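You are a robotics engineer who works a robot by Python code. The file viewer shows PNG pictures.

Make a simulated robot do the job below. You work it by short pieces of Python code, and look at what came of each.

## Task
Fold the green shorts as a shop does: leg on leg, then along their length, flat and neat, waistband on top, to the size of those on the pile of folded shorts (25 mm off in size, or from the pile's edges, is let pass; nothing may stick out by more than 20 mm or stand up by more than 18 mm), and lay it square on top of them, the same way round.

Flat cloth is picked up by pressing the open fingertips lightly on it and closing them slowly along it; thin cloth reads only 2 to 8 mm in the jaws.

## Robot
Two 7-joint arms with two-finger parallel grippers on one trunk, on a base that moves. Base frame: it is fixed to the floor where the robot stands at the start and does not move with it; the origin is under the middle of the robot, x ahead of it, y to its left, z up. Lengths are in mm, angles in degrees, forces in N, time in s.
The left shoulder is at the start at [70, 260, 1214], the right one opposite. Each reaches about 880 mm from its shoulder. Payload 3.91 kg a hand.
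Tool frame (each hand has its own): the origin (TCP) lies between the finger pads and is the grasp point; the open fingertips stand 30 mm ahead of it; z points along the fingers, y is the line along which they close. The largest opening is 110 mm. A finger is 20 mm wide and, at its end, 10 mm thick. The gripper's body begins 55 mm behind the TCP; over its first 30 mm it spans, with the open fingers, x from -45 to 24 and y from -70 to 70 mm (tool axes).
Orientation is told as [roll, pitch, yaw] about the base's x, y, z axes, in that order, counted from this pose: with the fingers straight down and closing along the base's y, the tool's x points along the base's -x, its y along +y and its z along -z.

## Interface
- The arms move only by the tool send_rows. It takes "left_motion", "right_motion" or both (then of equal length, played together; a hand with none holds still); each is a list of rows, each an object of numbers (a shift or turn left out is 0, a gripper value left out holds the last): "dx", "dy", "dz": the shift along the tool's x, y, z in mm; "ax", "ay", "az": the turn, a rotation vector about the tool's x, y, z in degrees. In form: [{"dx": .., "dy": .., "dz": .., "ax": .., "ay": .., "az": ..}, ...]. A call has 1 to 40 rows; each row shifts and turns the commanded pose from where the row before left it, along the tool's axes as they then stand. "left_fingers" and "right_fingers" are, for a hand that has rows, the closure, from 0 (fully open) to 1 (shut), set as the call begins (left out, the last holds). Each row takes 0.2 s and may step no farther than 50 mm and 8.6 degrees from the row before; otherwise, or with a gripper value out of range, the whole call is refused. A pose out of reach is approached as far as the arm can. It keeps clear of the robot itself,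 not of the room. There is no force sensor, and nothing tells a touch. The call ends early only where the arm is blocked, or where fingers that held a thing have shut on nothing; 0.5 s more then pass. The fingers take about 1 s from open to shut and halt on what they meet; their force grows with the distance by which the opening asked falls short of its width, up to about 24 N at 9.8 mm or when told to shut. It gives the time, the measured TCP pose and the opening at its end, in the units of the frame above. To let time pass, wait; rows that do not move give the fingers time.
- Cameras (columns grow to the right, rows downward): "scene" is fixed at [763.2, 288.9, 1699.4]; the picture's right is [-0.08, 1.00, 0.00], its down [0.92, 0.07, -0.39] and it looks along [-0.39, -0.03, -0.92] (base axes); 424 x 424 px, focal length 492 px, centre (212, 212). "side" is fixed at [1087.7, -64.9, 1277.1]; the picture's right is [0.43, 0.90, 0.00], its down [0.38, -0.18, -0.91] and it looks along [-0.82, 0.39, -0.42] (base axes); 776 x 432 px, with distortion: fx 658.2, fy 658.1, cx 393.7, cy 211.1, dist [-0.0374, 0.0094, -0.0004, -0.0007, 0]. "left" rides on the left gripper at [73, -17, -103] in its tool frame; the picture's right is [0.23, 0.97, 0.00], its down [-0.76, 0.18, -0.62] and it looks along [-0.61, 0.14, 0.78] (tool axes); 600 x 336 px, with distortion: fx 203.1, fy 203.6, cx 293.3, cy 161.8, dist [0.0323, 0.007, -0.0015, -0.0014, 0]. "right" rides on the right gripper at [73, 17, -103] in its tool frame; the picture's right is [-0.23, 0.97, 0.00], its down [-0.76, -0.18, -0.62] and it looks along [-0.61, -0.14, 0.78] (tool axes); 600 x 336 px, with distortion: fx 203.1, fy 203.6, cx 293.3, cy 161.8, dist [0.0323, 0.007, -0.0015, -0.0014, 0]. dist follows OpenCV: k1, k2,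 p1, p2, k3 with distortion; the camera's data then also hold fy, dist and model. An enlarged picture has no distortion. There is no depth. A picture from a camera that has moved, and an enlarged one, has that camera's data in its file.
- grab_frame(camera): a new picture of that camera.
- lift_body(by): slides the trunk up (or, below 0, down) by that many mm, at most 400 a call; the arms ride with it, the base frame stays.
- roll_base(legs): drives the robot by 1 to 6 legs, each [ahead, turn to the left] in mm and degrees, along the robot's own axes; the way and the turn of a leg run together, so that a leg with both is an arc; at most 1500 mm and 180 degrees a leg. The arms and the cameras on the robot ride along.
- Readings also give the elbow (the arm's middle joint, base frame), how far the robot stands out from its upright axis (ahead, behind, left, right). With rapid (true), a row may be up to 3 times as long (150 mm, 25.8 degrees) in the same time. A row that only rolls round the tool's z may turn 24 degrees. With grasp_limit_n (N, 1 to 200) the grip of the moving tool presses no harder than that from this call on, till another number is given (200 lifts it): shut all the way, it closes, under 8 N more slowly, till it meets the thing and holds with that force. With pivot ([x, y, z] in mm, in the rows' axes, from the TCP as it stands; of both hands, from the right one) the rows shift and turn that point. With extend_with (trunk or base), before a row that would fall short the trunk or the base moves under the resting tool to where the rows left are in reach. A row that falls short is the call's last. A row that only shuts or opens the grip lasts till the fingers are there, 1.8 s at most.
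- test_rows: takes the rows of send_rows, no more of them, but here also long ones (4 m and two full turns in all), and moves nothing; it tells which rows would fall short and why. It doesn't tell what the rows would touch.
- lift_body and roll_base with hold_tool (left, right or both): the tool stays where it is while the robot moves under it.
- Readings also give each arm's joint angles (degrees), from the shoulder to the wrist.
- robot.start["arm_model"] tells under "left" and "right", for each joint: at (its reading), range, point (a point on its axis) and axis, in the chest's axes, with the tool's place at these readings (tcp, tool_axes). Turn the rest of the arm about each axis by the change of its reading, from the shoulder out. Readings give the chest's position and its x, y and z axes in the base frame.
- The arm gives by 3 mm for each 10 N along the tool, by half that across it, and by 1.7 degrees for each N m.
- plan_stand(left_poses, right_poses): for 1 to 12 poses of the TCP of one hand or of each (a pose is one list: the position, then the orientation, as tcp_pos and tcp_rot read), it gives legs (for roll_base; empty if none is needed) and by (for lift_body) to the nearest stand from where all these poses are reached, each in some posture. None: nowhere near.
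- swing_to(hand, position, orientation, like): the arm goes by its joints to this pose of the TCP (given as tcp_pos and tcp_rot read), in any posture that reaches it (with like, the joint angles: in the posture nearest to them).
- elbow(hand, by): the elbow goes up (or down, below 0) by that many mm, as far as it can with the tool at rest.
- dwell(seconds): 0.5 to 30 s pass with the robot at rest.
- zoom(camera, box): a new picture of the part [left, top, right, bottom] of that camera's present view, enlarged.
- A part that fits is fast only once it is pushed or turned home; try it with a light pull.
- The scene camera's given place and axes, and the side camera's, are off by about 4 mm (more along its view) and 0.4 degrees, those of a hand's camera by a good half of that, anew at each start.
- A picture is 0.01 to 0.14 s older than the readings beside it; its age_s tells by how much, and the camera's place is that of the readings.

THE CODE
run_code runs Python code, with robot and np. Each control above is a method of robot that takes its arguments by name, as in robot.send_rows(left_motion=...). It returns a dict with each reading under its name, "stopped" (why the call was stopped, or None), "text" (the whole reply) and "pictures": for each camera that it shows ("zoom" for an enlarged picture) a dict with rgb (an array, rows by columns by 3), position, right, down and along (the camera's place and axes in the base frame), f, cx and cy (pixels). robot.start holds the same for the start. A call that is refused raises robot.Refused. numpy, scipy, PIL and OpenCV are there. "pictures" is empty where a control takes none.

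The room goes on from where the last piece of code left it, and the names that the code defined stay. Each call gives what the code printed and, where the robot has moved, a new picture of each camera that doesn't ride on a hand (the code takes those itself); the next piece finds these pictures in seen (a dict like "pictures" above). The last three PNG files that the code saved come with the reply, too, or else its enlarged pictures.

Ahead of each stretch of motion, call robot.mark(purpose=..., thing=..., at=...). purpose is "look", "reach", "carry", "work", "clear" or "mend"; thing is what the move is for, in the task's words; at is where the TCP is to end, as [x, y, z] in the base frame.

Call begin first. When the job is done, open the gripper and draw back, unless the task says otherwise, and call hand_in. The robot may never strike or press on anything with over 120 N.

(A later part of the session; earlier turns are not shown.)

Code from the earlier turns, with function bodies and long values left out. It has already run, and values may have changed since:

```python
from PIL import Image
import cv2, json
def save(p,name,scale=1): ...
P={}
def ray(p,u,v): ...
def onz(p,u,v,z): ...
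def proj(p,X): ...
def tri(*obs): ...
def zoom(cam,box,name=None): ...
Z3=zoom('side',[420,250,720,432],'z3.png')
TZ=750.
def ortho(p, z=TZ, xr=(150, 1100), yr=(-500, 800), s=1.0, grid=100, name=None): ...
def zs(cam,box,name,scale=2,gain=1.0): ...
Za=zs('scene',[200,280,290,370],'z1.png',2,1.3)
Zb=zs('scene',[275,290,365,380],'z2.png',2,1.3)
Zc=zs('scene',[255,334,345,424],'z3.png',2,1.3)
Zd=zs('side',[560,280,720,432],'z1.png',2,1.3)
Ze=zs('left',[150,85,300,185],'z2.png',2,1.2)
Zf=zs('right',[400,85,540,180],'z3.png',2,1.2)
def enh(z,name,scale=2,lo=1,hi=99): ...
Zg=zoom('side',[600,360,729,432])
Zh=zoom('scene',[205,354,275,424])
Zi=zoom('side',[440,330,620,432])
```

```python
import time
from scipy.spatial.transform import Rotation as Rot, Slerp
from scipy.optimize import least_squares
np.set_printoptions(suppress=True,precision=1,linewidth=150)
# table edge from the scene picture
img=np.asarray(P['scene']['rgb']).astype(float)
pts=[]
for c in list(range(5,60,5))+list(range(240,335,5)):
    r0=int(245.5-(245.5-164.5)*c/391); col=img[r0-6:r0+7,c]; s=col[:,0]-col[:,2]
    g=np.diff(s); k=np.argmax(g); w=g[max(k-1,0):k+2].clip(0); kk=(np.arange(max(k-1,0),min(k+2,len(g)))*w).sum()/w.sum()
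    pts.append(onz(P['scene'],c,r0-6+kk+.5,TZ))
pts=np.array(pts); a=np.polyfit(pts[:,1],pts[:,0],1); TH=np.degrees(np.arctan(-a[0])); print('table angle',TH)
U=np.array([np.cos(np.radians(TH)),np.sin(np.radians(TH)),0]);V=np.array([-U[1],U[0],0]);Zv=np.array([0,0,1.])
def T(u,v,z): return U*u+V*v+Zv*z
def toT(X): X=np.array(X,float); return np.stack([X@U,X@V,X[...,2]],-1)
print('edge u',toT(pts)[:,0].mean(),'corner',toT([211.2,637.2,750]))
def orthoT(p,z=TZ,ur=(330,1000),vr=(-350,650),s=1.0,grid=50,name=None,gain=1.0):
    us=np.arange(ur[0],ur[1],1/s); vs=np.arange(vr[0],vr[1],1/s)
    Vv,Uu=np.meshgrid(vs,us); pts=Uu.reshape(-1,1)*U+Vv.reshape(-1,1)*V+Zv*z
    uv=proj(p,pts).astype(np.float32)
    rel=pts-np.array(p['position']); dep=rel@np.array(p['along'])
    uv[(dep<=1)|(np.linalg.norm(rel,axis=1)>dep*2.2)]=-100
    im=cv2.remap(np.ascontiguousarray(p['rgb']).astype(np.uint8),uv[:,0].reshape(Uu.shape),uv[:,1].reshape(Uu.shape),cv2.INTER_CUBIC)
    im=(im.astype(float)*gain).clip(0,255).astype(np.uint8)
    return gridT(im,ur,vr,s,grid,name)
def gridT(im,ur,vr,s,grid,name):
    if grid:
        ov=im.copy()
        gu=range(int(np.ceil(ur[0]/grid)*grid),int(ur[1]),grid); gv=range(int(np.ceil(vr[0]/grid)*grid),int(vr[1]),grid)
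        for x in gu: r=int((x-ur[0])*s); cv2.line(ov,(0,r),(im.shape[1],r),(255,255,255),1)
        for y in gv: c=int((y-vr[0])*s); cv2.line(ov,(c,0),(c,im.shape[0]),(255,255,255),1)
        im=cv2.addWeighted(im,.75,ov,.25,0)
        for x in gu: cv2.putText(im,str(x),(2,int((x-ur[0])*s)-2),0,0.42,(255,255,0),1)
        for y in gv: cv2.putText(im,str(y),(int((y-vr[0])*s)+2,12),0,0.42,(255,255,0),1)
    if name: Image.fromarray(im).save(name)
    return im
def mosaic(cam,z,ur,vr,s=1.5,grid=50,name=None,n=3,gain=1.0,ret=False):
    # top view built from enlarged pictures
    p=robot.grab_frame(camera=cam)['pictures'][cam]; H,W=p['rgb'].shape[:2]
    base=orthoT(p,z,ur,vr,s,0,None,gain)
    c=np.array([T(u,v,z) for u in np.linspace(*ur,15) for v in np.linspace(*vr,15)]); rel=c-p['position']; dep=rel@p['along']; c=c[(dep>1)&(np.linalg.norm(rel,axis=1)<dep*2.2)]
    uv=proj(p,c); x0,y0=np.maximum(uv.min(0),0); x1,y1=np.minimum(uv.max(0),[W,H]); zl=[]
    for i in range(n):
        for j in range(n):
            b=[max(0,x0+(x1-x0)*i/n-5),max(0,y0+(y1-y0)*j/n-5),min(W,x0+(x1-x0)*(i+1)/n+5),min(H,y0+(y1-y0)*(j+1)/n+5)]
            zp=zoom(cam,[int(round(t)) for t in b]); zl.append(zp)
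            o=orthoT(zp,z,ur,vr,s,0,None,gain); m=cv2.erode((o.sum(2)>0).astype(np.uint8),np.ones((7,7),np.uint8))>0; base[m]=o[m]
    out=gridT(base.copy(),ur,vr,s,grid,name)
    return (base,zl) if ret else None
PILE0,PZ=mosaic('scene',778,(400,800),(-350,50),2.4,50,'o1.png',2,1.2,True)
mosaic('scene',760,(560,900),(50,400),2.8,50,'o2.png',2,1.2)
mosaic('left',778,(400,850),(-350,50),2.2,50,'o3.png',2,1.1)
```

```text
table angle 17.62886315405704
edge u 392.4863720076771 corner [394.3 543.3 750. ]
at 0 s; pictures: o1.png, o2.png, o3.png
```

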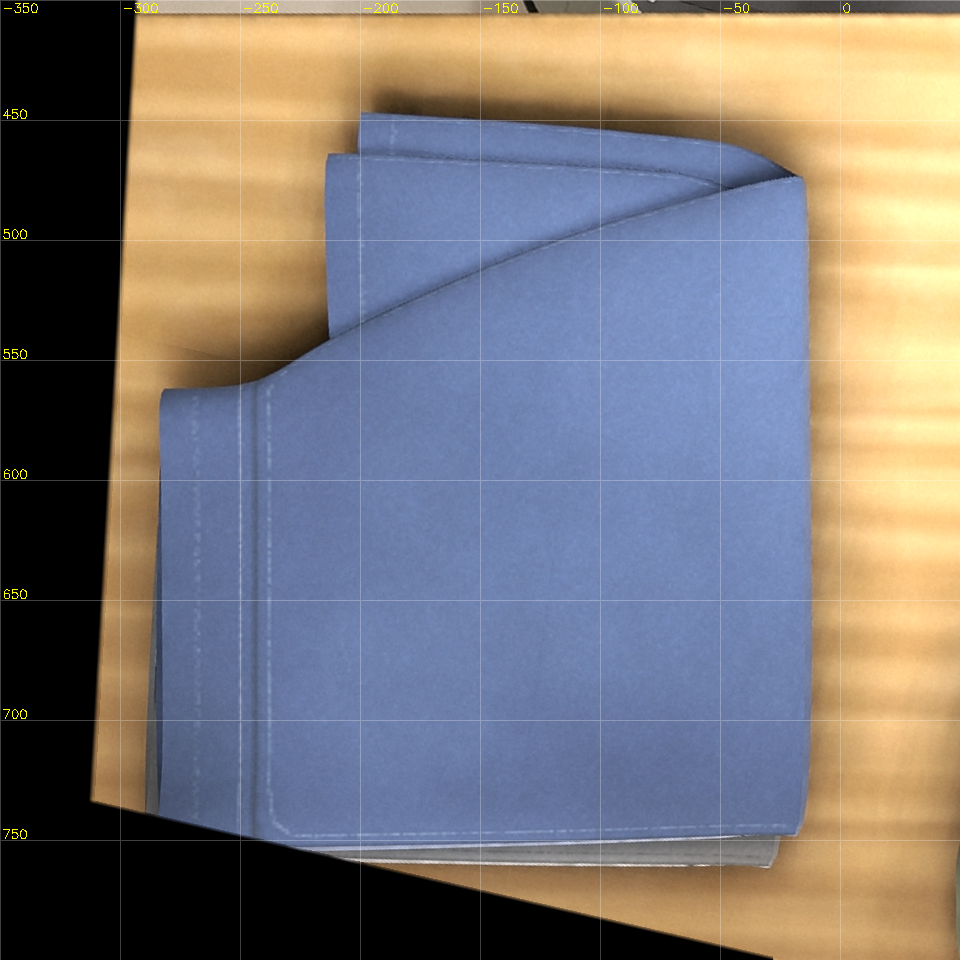

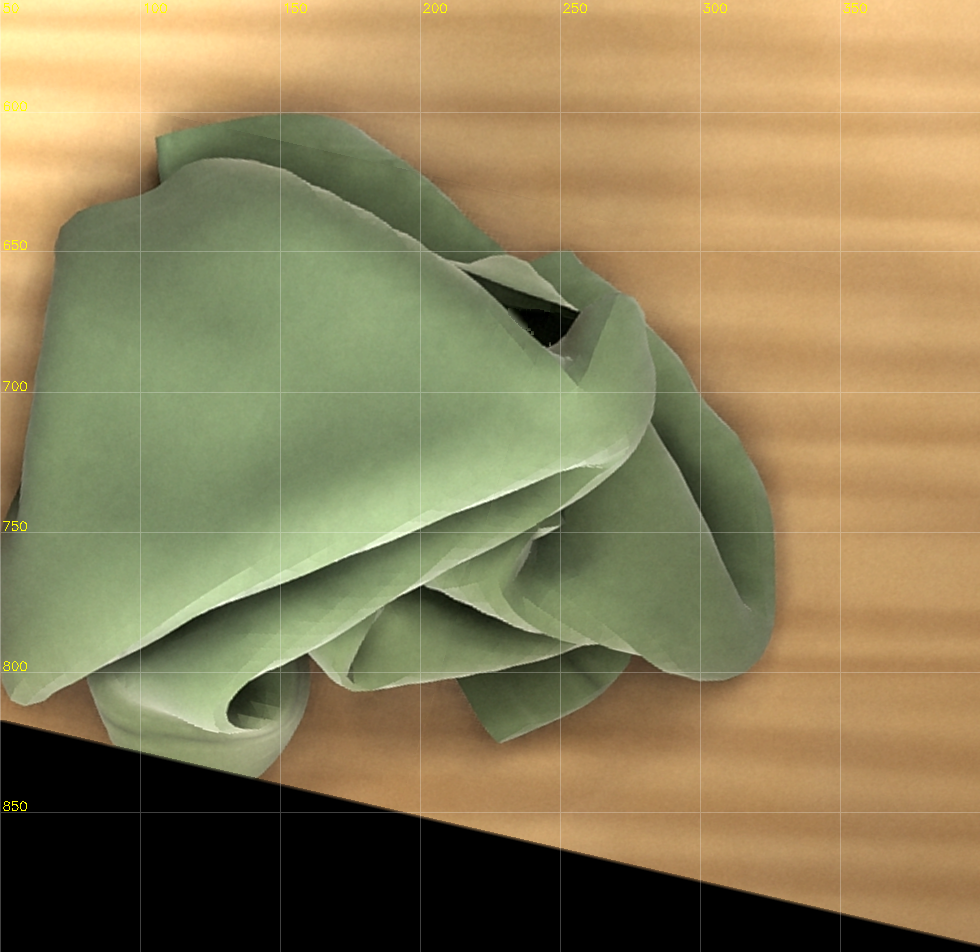

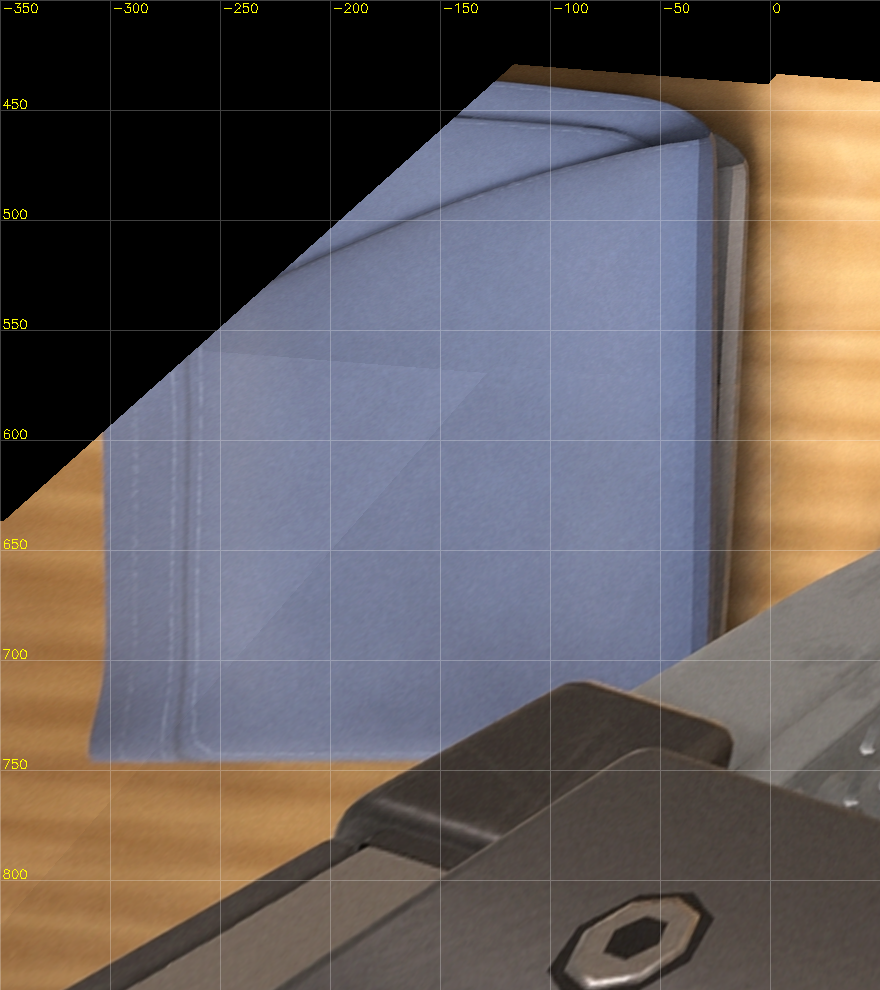

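```python
R0=np.diag([-1.,1,-1])
def RPY(r): return Rot.from_euler('xyz',r,degrees=True).as_matrix()@R0
def toRPY(R): return Rot.from_matrix(R@R0).as_euler('xyz',degrees=True)
AM=robot.start['arm_model']
def rod(a,t):
    K=np.array([[0,-a[2],a[1]],[a[2],0,-a[0]],[-a[1],a[0],0]]); return np.eye(3)+np.sin(t)*K+(1-np.cos(t))*K@K
MD={h:dict(at=np.array(m['at']),rng=np.array(m['range']),pt=np.array(m['point']),ax=np.array([np.array(a)/np.linalg.norm(a) for a in m['axis']]),tcp=np.array(m['tcp']),R=np.array(m['tool_axes']).T) for h,m in AM.items()}
def fk(h,q,full=False):
    m=MD[h];R=np.eye(3);t=np.zeros(3);ps=[];axs=[]
    for i in range(7):
        ps.append(R@m['pt'][i]+t);axs.append(R@m['ax'][i])
        Ri=rod(m['ax'][i],np.radians(q[i]-m['at'][i])); t=t+R@(m['pt'][i]-Ri@m['pt'][i]); R=R@Ri
    p=R@m['tcp']+t
    return (p,R@m['R'],np.array(ps),np.array(axs)) if full else (p,R@m['R'])
def ik(h,p,R,q0,it=80,marg=3):
    m=MD[h];q=np.array(q0,float);lo=m['rng'][:,0]+marg;hi=m['rng'][:,1]-marg;mid=(lo+hi)/2
    for k in range(it):
        pp,RR,ps,axs=fk(h,q,True)
        e=np.r_[p-pp,200*Rot.from_matrix(R@RR.T).as_rotvec()]
        J=np.vstack([np.cross(axs,pp-ps).T,200*axs.T])
        g=-0.08*((q-mid)/(hi-mid))**3*(k<it-20)
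        free=np.ones(7,bool)
        for _ in range(3):
            Jf=J*free; Jp=Jf.T@np.linalg.inv(Jf@Jf.T+100*np.eye(6))
            dq=Jp@e+(np.eye(7)-Jp@Jf)@(g*free)
            b=((q<=lo+1e-6)&(dq<0))|((q>=hi-1e-6)&(dq>0))
            if not b.any(): break
            free&=~b
        dq*=min(1,0.3/max(1e-9,np.abs(dq).max())); q=np.clip(q+np.degrees(dq),lo,hi)
    pp,RR,ps,axs=fk(h,q,True)
    return q,float(np.linalg.norm(np.r_[p-pp,200*Rot.from_matrix(R@RR.T).as_rotvec()])),ps[3]
def Rz(a): return rod(Zv,np.radians(a))
def RT(yaw,tilt=0,tdir=0):
    # yaw in the table frame; fingers lean by tilt towards the table direction tdir
    d=Rz(TH+tdir)@np.array([1.,0,0]); return rod(np.cross(d,Zv),np.radians(tilt))@Rz(TH+yaw)@R0
def reach(h,uvz,R,stand,n=4,q0=None):
    u,v,hd,cz=stand; Rb=Rz(TH+hd); p=Rb.T@(T(*uvz)-T(u,v,cz)); Rl=Rb.T@R
    out=[];rs=np.random.RandomState(0)
    seeds=[q0] if q0 is not None else [[30,40,0,90,0,0,0],[30,40,0,90,0,0,100],[30,40,0,90,0,0,-100],[80,60,-50,90,-30,0,0],[80,60,50,90,-30,0,0],MD[h]['at']]
    for s in seeds:
        q,e,el=ik(h,p,Rl,s); m=MD[h]['rng']; mg=np.minimum(q-m[:,0],m[:,1]-q).min(); out.append((e>2,-mg if e<=2 else e,q,e,el))
    out.sort(key=lambda t:t[:2]); o=out[0]; return round(o[3]),round(-o[1]) if not o[0] else None,o[2].round(),o[4].round()
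for h in('left','right'): print(fk(h,np.zeros(7),True)[:3])
st=(170,220,0,1214)
for yaw in(-180,-135,-90,-45,0,45,90,135):
    print(yaw,'L',reach('left',(600,420,780),RT(yaw),st),'R',reach('right',(600,20,780),RT(yaw),st))
print(tri((P['scene'],184,158),(P['scene'],184,158)) if 0 else '')
print('column',tri((P['scene'],176,85),(P['side'],222,280)))
```

```text
(array([  69.9,  260. , -877.9]), array([[-1., -0.,  0.],
       [-0.,  1.,  0.],
       [-0.,  0., -1.]]), array([[  69.8,  187.5,    0.1],
       [  69.8,  259.9,    0.1],
       [  69.8,  260. , -113.4],
       [ 100.9,  260.1, -378.3],
       [  69.9,  260. , -610.4],
       [  69.9,  260. , -687.9],
       [  69.9,  260. , -742.9]]))
(array([  69.8, -260.3, -878. ]), array([[-1., -0.,  0.],
       [-0.,  1.,  0.],
       [-0.,  0., -1.]]), array([[  69.8, -188.1,    0. ],
       [  69.8, -260.4,   -0. ],
       [  69.8, -260.5, -113.5],
       [ 100.9, -260.4, -378.4],
       [  69.8, -260.3, -610.4],
       [  69.9, -260.3, -688. ],
       [  69.8, -260.3, -743. ]]))
-180 L (0, 15, array([  78.,   29., -110.,  109.,  -69.,  -18.,  -12.]), array([406., 416., -81.])) R (0, 16, array([  79.,   29., -110.,  109.,  -68.,  -18.,  -11.]), array([ 407., -415.,  -79.]))
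-135 L (0, 15, array([  78.,   29., -110.,  109.,  -69.,  -18.,   34.]), array([406., 416., -81.])) R (0, 16, array([  79.,   28., -111.,  109.,  -68.,  -18.,  -56.]), array([ 408., -415.,  -78.]))
-90 L (0, 15, array([  78.,   29., -109.,  109.,  -69.,  -18.,   78.]), array([406., 416., -82.])) R (0, 17, array([  79.,   28., -112.,  109.,  -67.,  -17., -101.]), array([ 409., -414.,  -75.]))
-45 L (0, 14, array([  77.,   29., -108.,  109.,  -70.,  -18.,  123.]), array([404., 418., -87.])) R (0, 19, array([  81.,   27., -115.,  109.,  -65.,  -16., -145.]), array([ 413., -410.,  -65.]))
0 L (0, 5, array([  75.,   30., -104.,  108.,  -74.,  -19.,  167.]), array([399., 421., -99.])) R (0, 5, array([  75.,   30., -104.,  108.,  -74.,  -19.,  167.]), array([ 399., -421.,  -99.]))
45 L (0, 19, array([  81.,   28., -114.,  109.,  -65.,  -17., -146.]), array([411., 411., -68.])) R (0, 14, array([  77.,   29., -108.,  109.,  -70.,  -18.,  123.]), array([ 404., -418.,  -87.]))
90 L (0, 17, array([  79.,   28., -112.,  109.,  -67.,  -17., -101.]), array([408., 414., -75.])) R (0, 15, array([  78.,   29., -109.,  109.,  -69.,  -18.,   79.]), array([ 406., -416.,  -82.]))
135 L (0, 15, array([  78.,   29., -110.,  109.,  -69.,  -18.,  -56.]), array([407., 416., -80.])) R (0, 15, array([  78.,   29., -110.,  109.,  -69.,  -18.,   34.]), array([ 407., -416.,  -81.]))

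column (array([-85.1, 115.6, 592.3]), [5.2, 5.2])
at 0 s; pictures: none, as the robot has not moved
```

```python
def triT(*o):
    X,e=tri(*o); return toT(X).round(1),e
print('W1',triT((Zc,557/2,659/2),(Zd,1005/2,790/2)))
print('overhang L',triT((Zc,640/2,433/2),(Zd,935/2,525/2)))
print('overhang tip',triT((Zc,258/2,622/2),(Zd,790/2,757/2)))
print('groove',triT((Zc,716/2,505/2),(Zd,1005/2,628/2)))
print('edge',triT((Zc,470/2,580/2),(Zd,870/2,773/2)))
st=(150,310,-20,1214)
for yaw in (117,-63): print(yaw,reach('left',(812,240,780),RT(yaw),st))
for cz in (1214,1350):
  st=(150,310,0,cz); print('chest',cz)
  for nm,l,r,t in [('hang',(450,540,1250),(450,95,1360),60),('pull',(875,540,885),(950,95,960),40),('top',(740,540,940),(740,95,1050),10),('end',(550,540,785),(440,95,785),10)]:
    print(nm,reach('left',l,RT(-90,t,0),st),reach('right',r,RT(-90,t,0),st))
  print('lift',reach('left',(620,330,1400),RT(-90,60,0),st),'H1',reach('right',(620,250,950),RT(-90,80,90),st))
```

```text
W1 (array([824.8, 228.7, 757.8]), [0.6, 0.6])
overhang L (array([791.9, 249.4, 792.7]), [1.0, 1.0])
overhang tip (array([805.4, 170.7, 789. ]), [1.3, 1.3])
groove (array([805.7, 265. , 765.3]), [0.2, 0.2])
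edge (array([805.7, 216.1, 756.5]), [2.7, 2.7])
117 (0, 18, array([  79.,    2., -115.,   37.,  -66.,   13.,  -92.]), array([440., 245., -82.]))
-63 (0, 11, array([ 49., -12., -13.,  42.,  60., -92., -86.]), array([ 367.,  176., -221.]))
chest 1214
hang (113, None, array([  1., 144.,  64., 141., -60.,  31., 104.]), array([ 76., 460., 323.])) (37, None, array([  8., 144.,  76., 141., -68.,  32., -73.]), array([  33., -459.,  322.]))
pull (0, 37, array([ 42.,  14., -19.,  77., -43., -70., -30.]), array([ 339.,  342., -255.])) (0, 32, array([  93.,   17., -110.,   56.,  -45.,  -14., -140.]), array([ 440., -343.,    7.]))
top (0, 13, array([  99.,   29., -109.,   93.,  -71.,   -2.,   64.]), array([413., 416.,  44.])) (0, 14, array([ 116.,   25., -116.,   95.,  -70.,   13., -111.]), array([ 394., -395.,  144.]))
end (0, 14, array([  76.,   35., -111.,  122.,  -70.,  -35.,   84.]), array([384., 453., -90.])) (0, 5, array([  -5.,   29.,  -44.,  139.,   29., -109.,  113.]), array([  64., -427., -341.]))
lift (0, 6, array([ 160.,    3., -100.,  108.,  -78.,    6.,  105.]), array([207., 251., 354.])) H1 (0, 38, array([  41.,   39.,  -54.,  106.,  -39.,   20., -132.]), array([ 286., -481., -221.]))
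chest 1350
hang (171, None, array([ 167.,  -17., -138.,  141.,  -36.,    9.,  138.]), array([172., 127., 341.])) (125, None, array([ 167.,   24., -102.,  141.,  -71.,   30.,  -62.]), array([ 157., -385.,  348.]))
pull (0, 46, array([ 51.,  23., -65.,  60., -26., -41.,  -7.]), array([ 358.,  380., -216.])) (0, 28, array([  79.,   11., -116.,   41.,  -31.,  -11., -144.]), array([ 437., -305.,  -85.]))
top (0, 15, array([ 77.,  28., -97.,  81., -69., -17.,  51.]), array([409., 410., -83.])) (0, 17, array([  98.,   26., -113.,   92.,  -67.,   -3., -114.]), array([ 421., -400.,   37.]))
end (0, 25, array([ -6.,   2., -10., 102.,  11., -86., -91.]), array([  59.,  268., -379.])) (0, 29, array([-21.,  11., -20., 115.,   7., -83., 106.]), array([ -34., -323., -360.]))
lift (0, 8, array([ 152.,   -4., -105.,  126.,  -76.,   -8.,  129.]), array([254., 203., 327.])) H1 (0, 39, array([  52.,   37.,  -97.,   87.,   -2.,   33., -133.]), array([ 321., -463., -200.]))
at 0 s; pictures: none, as the robot has not moved
```

```python
print('foot',toT(onz(P['right'],241,86,0)), toT(onz(P['right'],237,83,0)), toT(onz(P['right'],243,88,0)))
print('corner R',toT(onz(P['right'],166,163,750)))
print('base',toT(onz(P['scene'],231,185,100)),toT(onz(P['scene'],70,190,100)))
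zs('right',[150,60,290,180],'z1.png',1.5,1.2); zs('left',[330,0,480,220],'z2.png',1.5,1.2)
print('dark corner',triT((P['side'],598,240),(P['left'],401,25)))
```

```text
foot [ 435.6 -518.     0. ] [ 410.3 -527.     0. ] [ 450.7 -515.4    0. ]
corner R [ 383.7 -573.6  750. ]
base [ 57.7 289.1 100. ] [ -53. -282.  100.]
dark corner (array([514.4, 554.9, 747.4]), [7.3, 7.3])
at 0 s; pictures: z1.png, z2.png
```

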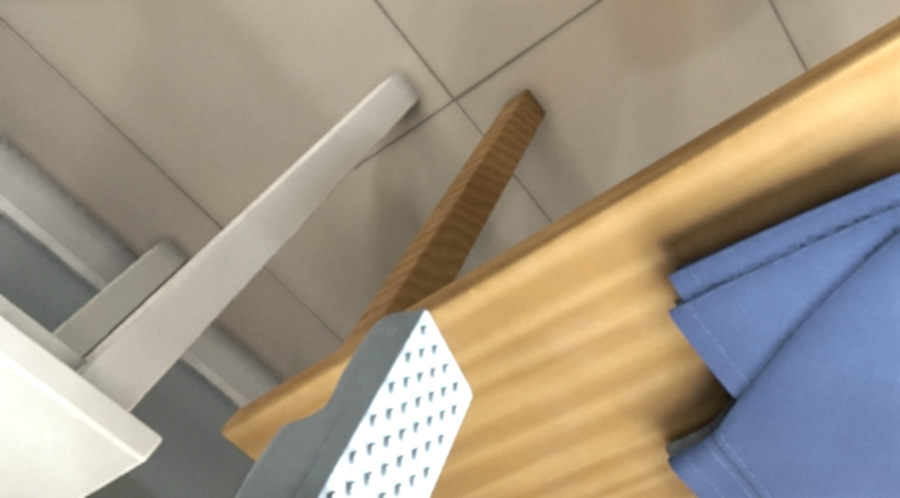

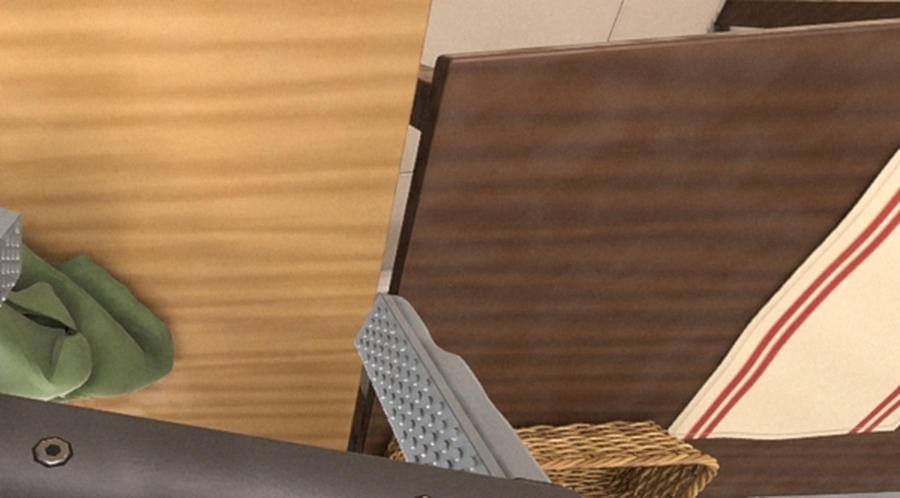

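```python
S=dict(robot.start)
def upd(r):
    global S
    S.update({k:v for k,v in r.items() if k!='pictures'})
    return r
def pose(h): return np.array(S[h+'_tcp_pos'],float),RPY(S[h+'_tcp_rot'])
def stand():
    x,y,hd=S['robot x, y, heading']; t=toT([x,y,0]); return (t[0],t[1],hd-TH,S['chest position'][2])
def show():
    print('t',S['time'],'stopped',S['stopped'],'stand',np.round(stand(),1))
    for h in('left','right'):
        p,R=pose(h); Rt=Rz(-TH)@R
        print(h,'T',toT(p),'z',(Rt[:,2]*100).round(),'x',(Rt[:,0]*100).round(),'gap',S[h+'_finger_gap'],'q',S[h+'_joint angles'],'elb',toT(S[h+'_elbow']).round())
tg=T(140,290,0); d=np.hypot(tg[0]-.5,tg[1]-1.2); a=np.degrees(np.arctan2(tg[1]-1.2,tg[0]-.5))
robot.mark(purpose='reach',thing='green shorts',at=list(T(812,240,780)))
r=upd(robot.roll_base(legs=[[0,float(a)],[float(d),0],[0,float(TH-18-a)]])); print(r['text']); show()
```

```text
time: 9.8
left_tcp_pos: [438.4, 822.5, 1073.4]
left_tcp_rot: [0.0, 0.0, -0.2]
left_finger_gap: 110.0
left_joint angles: [-18.6, 125.3, 10.1, 116.4, -63.7, 24.2, 131.2]
left_elbow: [215.0, 883.0, 1415.0]
right_tcp_pos: [358.7, 338.2, 1135.4]
right_tcp_rot: [0.0, 0.0, -0.3]
right_finger_gap: 110.0
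right_joint angles: [124.4, -2.2, -84.1, 120.5, -74.3, 31.2, -141.0]
right_elbow: [421.0, 101.0, 1430.0]
trunk travel left (down, up): [-724.0, 216.0]
robot x, y, heading: [41.1, 315.8, -0.0]
stands out: [460.0, 280.0, 650.0, 320.0]
chest position: [42.4, 318.3, 1213.8]
chest axes: [[1.0, -0.0038, 0.0], [0.0038, 1.0, -0.0004], [0.0, 0.0004, 1.0]]
t 9.8 stopped None stand [ 134.8  288.5  -17.6 1213.8]
left T [ 666.9  651.1 1073.4] z [   0.    0. -100.] x [-95.  31.   0.] gap 110.0 q [-18.6, 125.3, 10.1, 116.4, -63.7, 24.2, 131.2] elb [ 472.  776. 1415.]
right T [ 444.3  213.7 1135.4] z [   0.    0. -100.] x [-95.  31.   0.] gap 110.0 q [124.4, -2.2, -84.1, 120.5, -74.3, 31.2, -141.0] elb [ 432.  -31. 1430.]
at 10 s; pictures: scene, side
```

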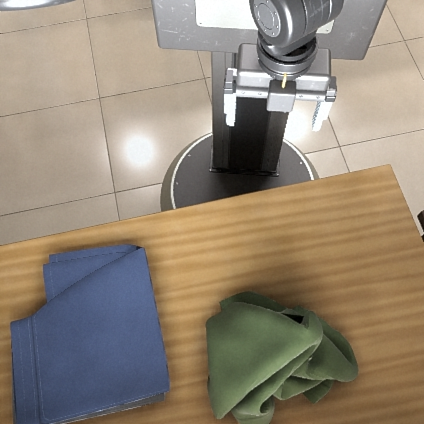

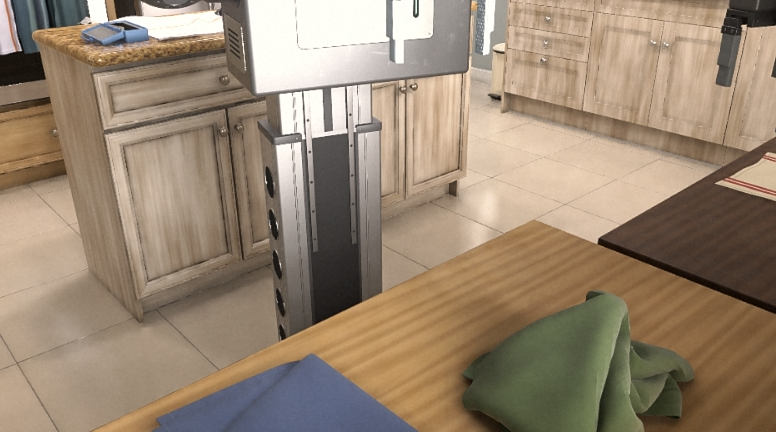

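```python
from scipy.interpolate import PchipInterpolator
def ease(n,a=0.25):
    t=(np.arange(n)+.5)/n; w=np.minimum(1,np.minimum(t,1-t)/a); w=np.sin(w*np.pi/2)*.9+.1
    return np.cumsum(w)/w.sum()
def path(h,wps,n,start=None,ez=True,ts=None):
    # wps: list of (uvz, R) ; smooth path from the present pose
    p0,Ra=start if start is not None else pose(h)
    ps=np.array([p0]+[T(*w[0]) for w in wps]); Rs=[Ra]+[w[1] for w in wps]
    Rr=Rot.from_matrix(np.array(Rs))
    if ts is None:
        d=[max(np.linalg.norm(ps[i+1]-ps[i])/50,np.degrees((Rr[i].inv()*Rr[i+1]).magnitude())/8.6,1e-3) for i in range(len(wps))]
        ts=np.r_[0,np.cumsum(d)]/sum(d)
    else: ts=np.r_[0,ts]
    s=(ease(n) if ez else np.arange(1,n+1)/n).clip(0,1)
    pp=PchipInterpolator(ts,ps)(s) if len(wps)>1 else ps[0]+s[:,None]*(ps[1]-ps[0])
    RR=Slerp(ts,Rr)(s.clip(0,ts[-1])).as_matrix()
    return [(p0,Ra)]+list(zip(pp,RR))
def torows(pl):
    rows=[]
    for (p,R),(p2,R2) in zip(pl[:-1],pl[1:]):
        d=R.T@(p2-p); a=np.degrees(Rot.from_matrix(R.T@R2).as_rotvec())
        rows.append(dict(zip(('dx','dy','dz','ax','ay','az'),[round(float(x),3) for x in np.r_[d,a]])))
    return rows
def mx(rows): return max(np.linalg.norm([r['dx'],r['dy'],r['dz']]) for r in rows),max(np.linalg.norm([r['ax'],r['ay'],r['az']]) for r in rows)
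CMD={}
def move(L=None,R=None,n=None,speed=45,lf=None,rf=None,test=False,ez=True,ts=None,cmd=False,quiet=False,**kw):
    hs={h:w for h,w in(('left',L),('right',R)) if w}
    for k in ([n] if n else range(2,41)):
        pl={h:path(h,w,k,CMD.get(h) if cmd else None,ez,ts) for h,w in hs.items()}; rows={h:torows(p) for h,p in pl.items()}
        m=np.max([mx(r) for r in rows.values()],0)
        if m[0]<=speed and m[1]<=8.5: break
    a={h+'_motion':r for h,r in rows.items()}
    if test:
        r=robot.test_rows(**a); print(k,m,r['text']); return r
    if lf is not None: a['left_fingers']=lf
    if rf is not None: a['right_fingers']=rf
    r=upd(robot.send_rows(**a,**kw))
    for h in hs: CMD[h]=pl[h][-1]
    if not quiet:
        print('rows',k); show()
        for h in hs:
            e=pose(h)[0]-CMD[h][0]
            if np.linalg.norm(e)>2: print('OFF',h,toT(e))
        if r['stopped']: print(r['text'])
    return r
def grip(lf=None,rf=None,n=5,**kw):
    a={}
    if lf is not None: a.update(left_motion=[{'dx':0}]*n,left_fingers=lf)
    if rf is not None: a.update(right_motion=[{'dx':0}]*n,right_fingers=rf)
    r=upd(robot.send_rows(**a,**kw)); return r
def cl(gap): return 1-gap/110
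Lw=[((735,510,1040),RT(-90)),((795,360,980),RT(-165)),((822,246,880),RT(-243))]
Rw=[((500,100,1090),RT(-55,25,90)),((560,-20,1020),RT(-90,60,90))]
move(Lw,Rw,test=True);
```

```text
32 [20.2  8.4] left hand would fall short: row 18, 19, 20, 21, 22, 23, 24, 25, 26, 27, 28, 29, 30, 32 (row 18: joint 1, 2 at its end (1 is at the shoulder); short by 22.0 mm and 8.0 degrees; another posture of the arm reaches the last pose; with extend_with the robot looks for a place from which the rows are in reach)
at 10 s; pictures: scene, side
```

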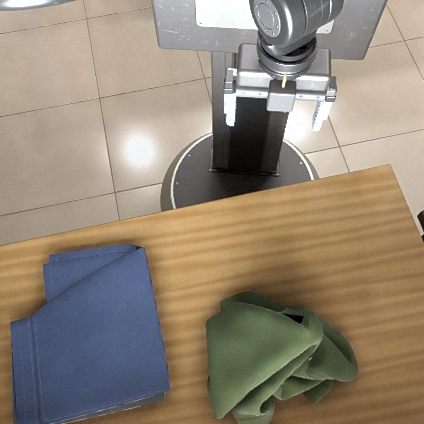

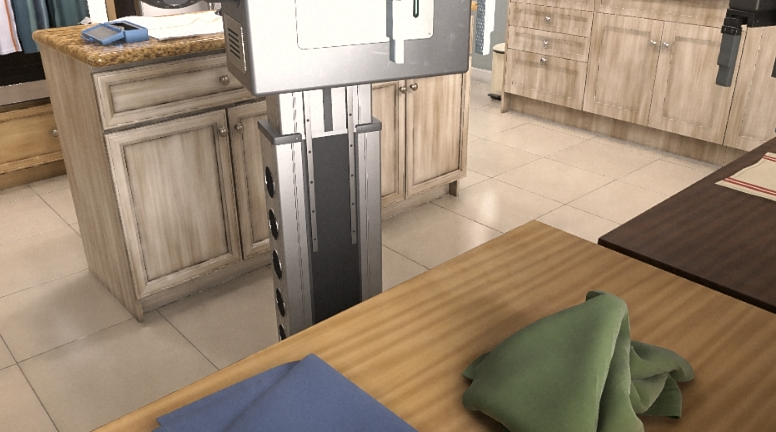

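```python
def chest():
    return np.array(S['chest position'],float),np.array(S['chest axes'],float).T
def swingsim(h,q1,n=10):
    c,Rc=chest(); q0=np.array(S[h+'_joint angles'])
    for t in np.linspace(0,1,n+1):
        p,R,ps,_=fk(h,q0+(q1-q0)*t,True); print(round(t,2),toT(c+Rc@p).round(),'elb',toT(c+Rc@ps[3]).round(),'wr',toT(c+Rc@ps[5]).round())
o=reach('left',(822,246,900),RT(-243),stand()); print(o); qL=o[2]
print(reach('left',(812,240,778),RT(-243),stand(),q0=qL))
swingsim('left',qL)
move(None,Rw,test=True);
```

```text
(0, 15, array([  94.,    4., -122.,   46.,  -69.,   24.,  -89.]), array([449., 258.,  10.]))
(0, 17, array([  81.,   -3., -130.,   32.,  -58.,   27.,  -90.]), array([438., 218., -81.]))
0.0 [ 667.  651. 1074.] elb [ 472.  777. 1416.] wr [ 667.  651. 1264.]
0.1 [ 664.  708. 1036.] elb [ 437.  833. 1356.] wr [ 661.  739. 1224.]
0.2 [657. 728. 972.] elb [ 421.  864. 1280.] wr [ 655.  790. 1152.]
0.3 [655. 705. 898.] elb [ 429.  867. 1199.] wr [ 659.  796. 1065.]
0.4 [658. 645. 831.] elb [ 459.  842. 1128.] wr [677. 756. 984.]
0.5 [667. 562. 784.] elb [ 505.  793. 1078.] wr [705. 683. 926.]
0.6 [678. 474. 760.] elb [ 558.  725. 1056.] wr [737. 590. 898.]
0.7 [695. 396. 758.] elb [ 607.  645. 1064.] wr [768. 493. 904.]
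0.8 [723. 334. 776.] elb [ 643.  560. 1100.] wr [794. 402. 939.]
0.9 [769. 289. 820.] elb [ 656.  477. 1157.] wr [ 816.  321. 1001.]
1.0 [827. 251. 900.] elb [ 644.  400. 1224.] wr [ 826.  250. 1090.]
14 [24.7  8. ] every row is in reach
at 10 s; pictures: scene, side
```

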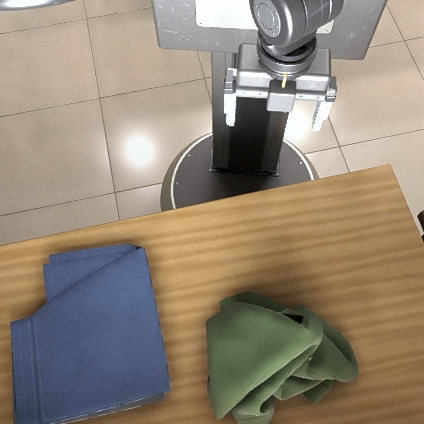

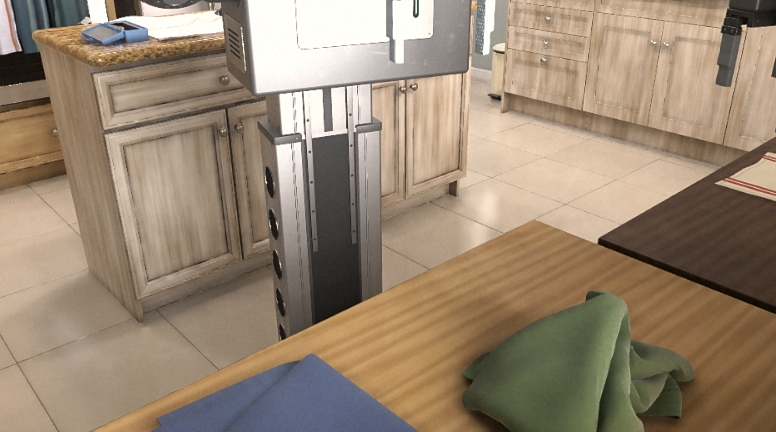

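```python
o=reach('left',(790,300,1060),RT(-225),stand()); print(o); qL=o[2]
swingsim('left',qL)
o2=reach('left',(700,520,1000),RT(-200),stand()); print(o2)
swingsim('left',o2[2])
```

```text
(0, 11, array([ 115.,   15., -122.,   73.,  -73.,   31.,  -62.]), array([412., 335., 145.]))
0.0 [ 667.  651. 1074.] elb [ 472.  777. 1416.] wr [ 667.  651. 1264.]
0.1 [ 657.  698. 1049.] elb [ 432.  832. 1364.] wr [ 653.  729. 1236.]
0.2 [ 649.  706. 1002.] elb [ 414.  863. 1295.] wr [ 646.  771. 1180.]
0.3 [651. 675. 950.] elb [ 423.  869. 1223.] wr [ 655.  770. 1115.]
0.4 [662. 613. 910.] elb [ 457.  850. 1162.] wr [ 680.  730. 1059.]
0.5 [677. 533. 890.] elb [ 509.  809. 1125.] wr [ 714.  660. 1026.]
0.6 [691. 451. 891.] elb [ 566.  751. 1119.] wr [ 748.  574. 1024.]
0.7 [704. 382. 907.] elb [ 617.  683. 1146.] wr [ 775.  486. 1050.]
0.8 [723. 332. 937.] elb [ 650.  612. 1201.] wr [ 791.  407. 1098.]
0.9 [751. 304. 984.] elb [ 657.  543. 1275.] wr [ 797.  343. 1164.]
1.0 [ 789.  294. 1057.] elb [ 633.  480. 1356.] wr [ 792.  295. 1247.]
(0, 7, array([116., -16., 119., 114.,  61.,  15.,  -8.]), array([409., 182., 151.]))
0.0 [ 667.  651. 1074.] elb [ 472.  777. 1416.] wr [ 667.  651. 1264.]
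0.1 [ 724.  558. 1187.] elb [ 430.  836. 1358.] wr [ 654.  655. 1335.]
0.2 [ 712.  529. 1369.] elb [ 414.  867. 1280.] wr [ 612.  685. 1408.]
0.3 [ 614.  588. 1535.] elb [ 428.  867. 1198.] wr [ 545.  744. 1452.]
0.4 [ 465.  719. 1602.] elb [ 470.  836. 1132.] wr [ 476.  817. 1440.]
0.5 [ 336.  870. 1534.] elb [ 531.  778. 1094.] wr [ 435.  880. 1372.]
0.6 [ 293.  978. 1359.] elb [ 594.  699. 1095.] wr [ 445.  906. 1271.]
0.7 [ 356.  992. 1156.] elb [ 643.  606. 1135.] wr [ 506.  877. 1177.]
0.8 [ 491.  899. 1008.] elb [ 662.  510. 1204.] wr [ 594.  792. 1126.]
0.9 [629. 725. 958.] elb [ 642.  419. 1287.] wr [ 671.  664. 1133.]
1.0 [701. 518. 996.] elb [ 583.  338. 1363.] wr [ 703.  518. 1186.]
at 10 s; pictures: none, as the robot has not moved
```

```python
def swing(h,uvz,R,like):
    r=upd(robot.swing_to(hand=h,position=[float(x) for x in T(*uvz)],orientation=[float(x) for x in toRPY(R)],like=[float(x) for x in like])); show(); return r
robot.mark(purpose='reach',thing='waistband corner of the green shorts',at=list(T(812,240,780)))
swing('left',(790,300,1050),RT(-225),qL)
Lw=[((822,246,860),RT(-243))]
move(Lw,Rw,test=True);
```

```text
t 15.1 stopped None stand [ 134.8  288.5  -17.6 1213.7]
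left T [ 790.5  299.8 1049.7] z [  -0.    0. -100.] x [ 71. -71.  -0.] gap 110.0 q [113.9, 16.1, -120.5, 73.8, -74.0, 28.6, -61.8] elb [ 636.  486. 1350.]
right T [ 444.4  213.4 1135.4] z [   0.    0. -100.] x [-95.  31.   0.] gap 110.0 q [124.4, -2.2, -84.1, 120.5, -74.3, 31.3, -141.0] elb [ 432.  -31. 1430.]
14 [24.7  8. ] every row is in reach
at 15 s; pictures: scene, side
```

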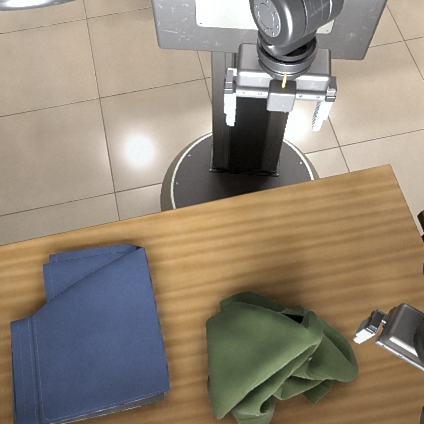

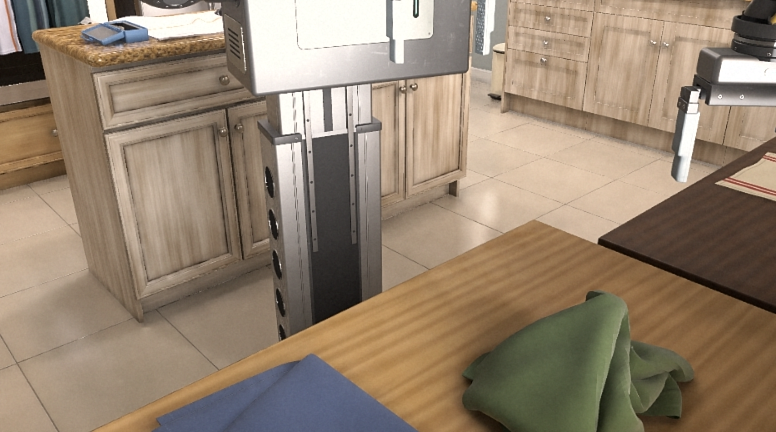

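```python
def grab(c): return robot.grab_frame(camera=c)['pictures'][c]
L1=grab('left'); save(L1,'l1.png',2)
move([((830,252,850),RT(-243))],Rw,lf=cl(60))
L2=grab('left'); save(L2,'l2.png',2)
ZL=zs('left',[200,20,420,190],'z1.png',2,1.1)
```

```text
rows 14
t 18.4 stopped None stand [ 134.8  288.5  -17.6 1213.8]
left T [830.2 252.4 850.5] z [   0.    0. -100.] x [ 45. -89.  -0.] gap 59.9 q [89.6, 1.9, -128.3, 41.8, -62.1, 27.0, -88.4] elb [ 640.  389. 1192.]
right T [ 559.9  -20.7 1019.8] z [ -0.  87. -50.] x [-0. 50. 87.] gap 110.0 q [83.9, 47.6, -88.0, 97.2, -49.0, 44.2, -133.5] elb [ 308. -310. 1186.]
at 18 s; pictures: scene, side, l1.png, l2.png, z1.png
```

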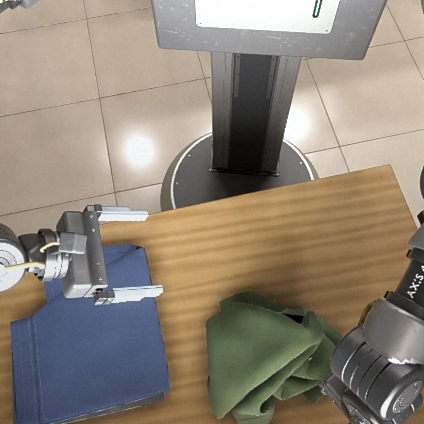

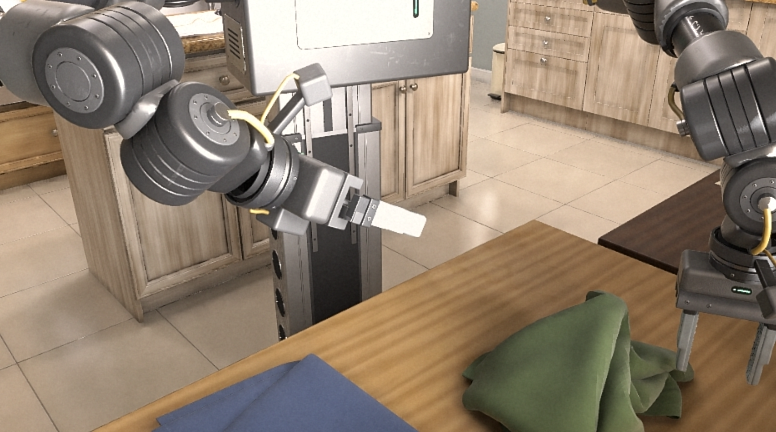

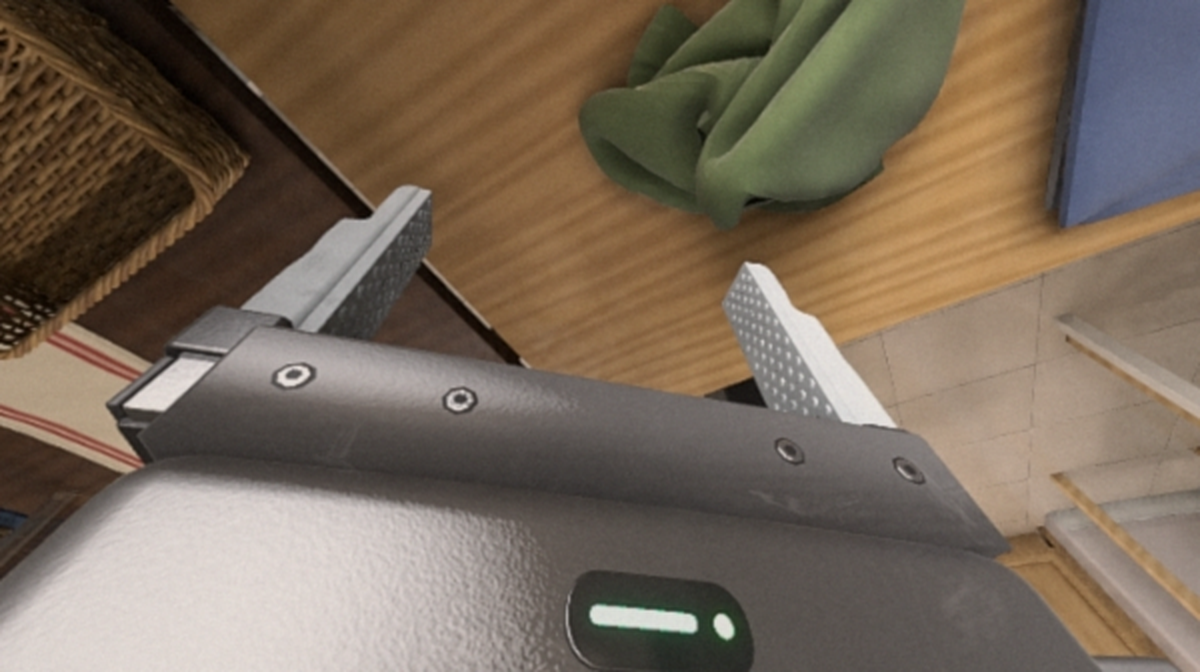

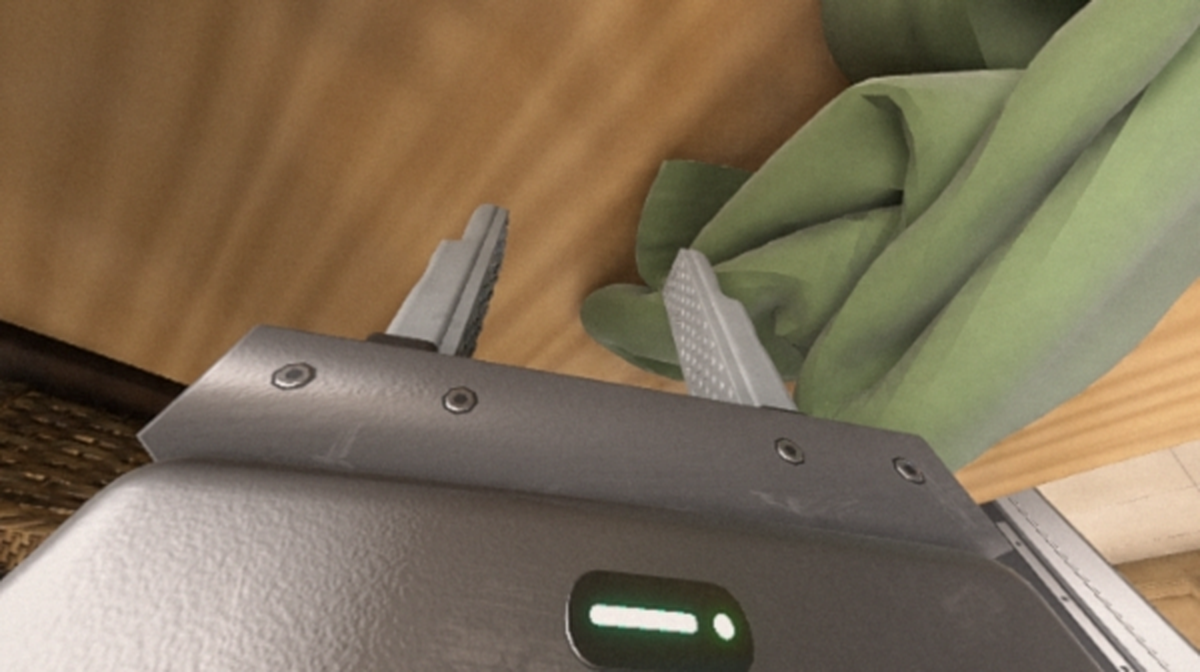

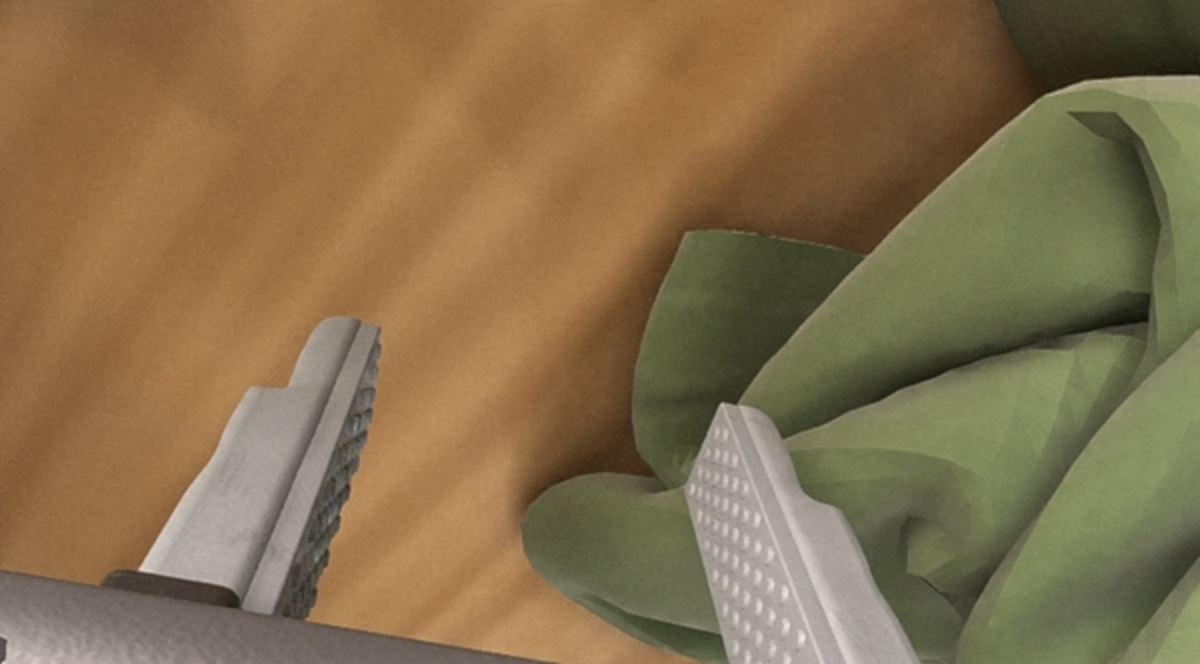

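```python
for uv in [(686,232),(862,256),(634,420),(650,310)]:
    print(uv,toT(onz(ZL,uv[0]/2,uv[1]/2,757)),toT(onz(ZL,uv[0]/2,uv[1]/2,765)))
print(triT((ZL,343,116),(Zc,557/2,659/2),(Zd,1005/2,790/2)))
print(triT((ZL,343,116),(L1,333,2)))
print('basket',triT((L1,123,80),(P['left'],372,200)))
orthoT(L1,850,(450,1150),(350,1000),1.2,50,'o1.png',1.4);orthoT(P['left'],850,(450,1150),(350,1000),1.2,50,'o2.png',1.2);
```

```text
(686, 232) [813.1 217.2 757. ] [815.7 216.3 765. ]
(862, 256) [776.9 194.1 757. ] [781.1 194.1 765. ]
(634, 420) [787.5 260.8 757. ] [791.2 258.  765. ]
(650, 310) [806.1 236.  757. ] [809.1 234.3 765. ]
(array([823. , 220.8, 767.5]), [7.9, 6.4, 4.7])
(array([816.8, 214.8, 771.1]), [1.2, 1.2])
basket (array([907.4, 552.7, 797.1]), [1.5, 1.5])
at 18 s; pictures: o1.png, o2.png
```

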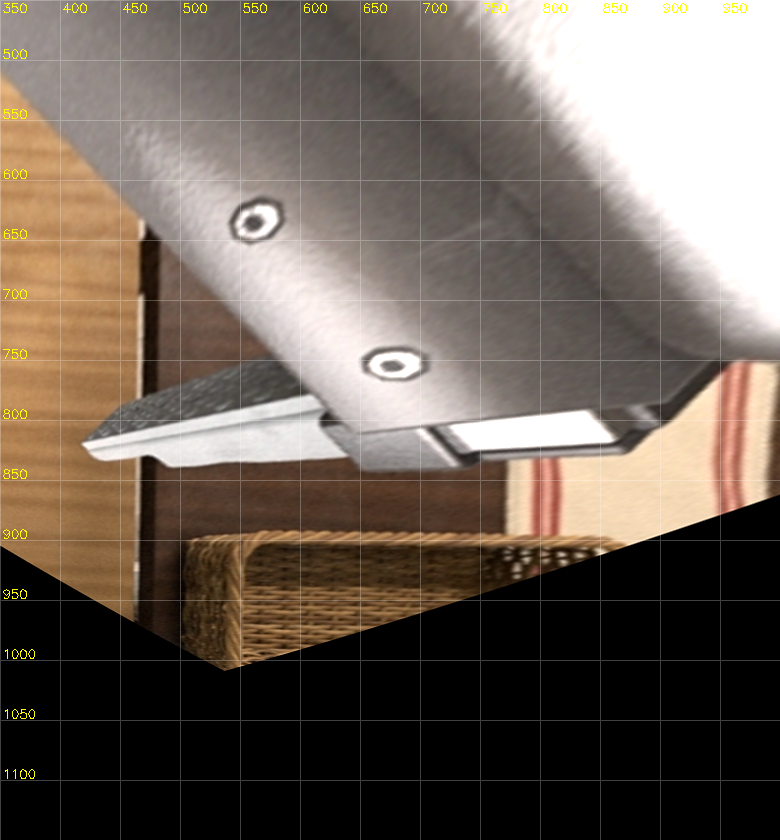

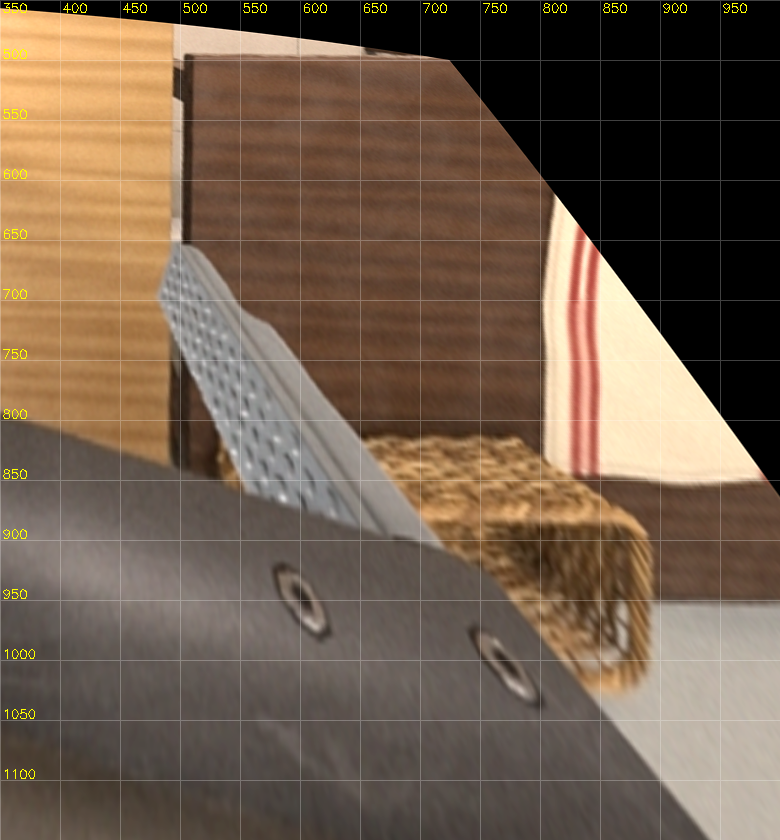

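```python
def tips(h):
    p,R=pose(h); g=S[h+'_finger_gap']/2
    return np.array([p+R@np.array([x,s*g,30]) for s in(-1,1) for x in(-10,10)])
def overlay(z,pts,name=None,scale=2,gain=1.0,col=(255,0,0)):
    a=(np.asarray(z['rgb']).astype(float)*gain).clip(0,255).astype(np.uint8); a=cv2.resize(a,None,fx=scale,fy=scale,interpolation=cv2.INTER_CUBIC)
    for u,v in proj(z,pts):
        if abs(u)<1e4 and abs(v)<1e4: cv2.drawMarker(a,(int(u*scale),int(v*scale)),col,cv2.MARKER_CROSS,10,1)
    if name: Image.fromarray(a).save(name)
    return a
def around(cam,X,half):
    p=grab(cam); H,W=p['rgb'].shape[:2]; u,v=proj(p,X)[0]; hw=half*max(1,W/H)
    u=min(max(u,hw),W-hw); v=min(max(v,half),H-half)
    return zoom(cam,[int(u-hw),int(v-half),int(u+hw),int(v+half)])
overlay(ZL,tips('left'),'z1.png')
C1=around('scene',tips('right').mean(0),55); print(proj(C1,tips('right')))
C2=around('side',tips('right').mean(0),36); C3=around('side',tips('left').mean(0),36); print(proj(C2,tips('right')),proj(C3,tips('left')))
overlay(C1,tips('right'),'z2.png')
Image.fromarray(np.vstack([overlay(C2,tips('right'),None,1.3),overlay(C3,tips('left'),None,1.3)])).save('z3.png')
```

```text
[[178.9  99.2]
 [198.   76.9]
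 [227.8 359.8]
 [249.2 341.7]]
[[163.4 180.9]
 [204.2  75.5]
 [596.2 383.2]
 [642.5 265.9]] [[562.  221.3]
 [573.3 287.6]
 [215.9 153.7]
 [218.7 216.6]]
at 18 s; pictures: z1.png, z2.png, z3.png
```

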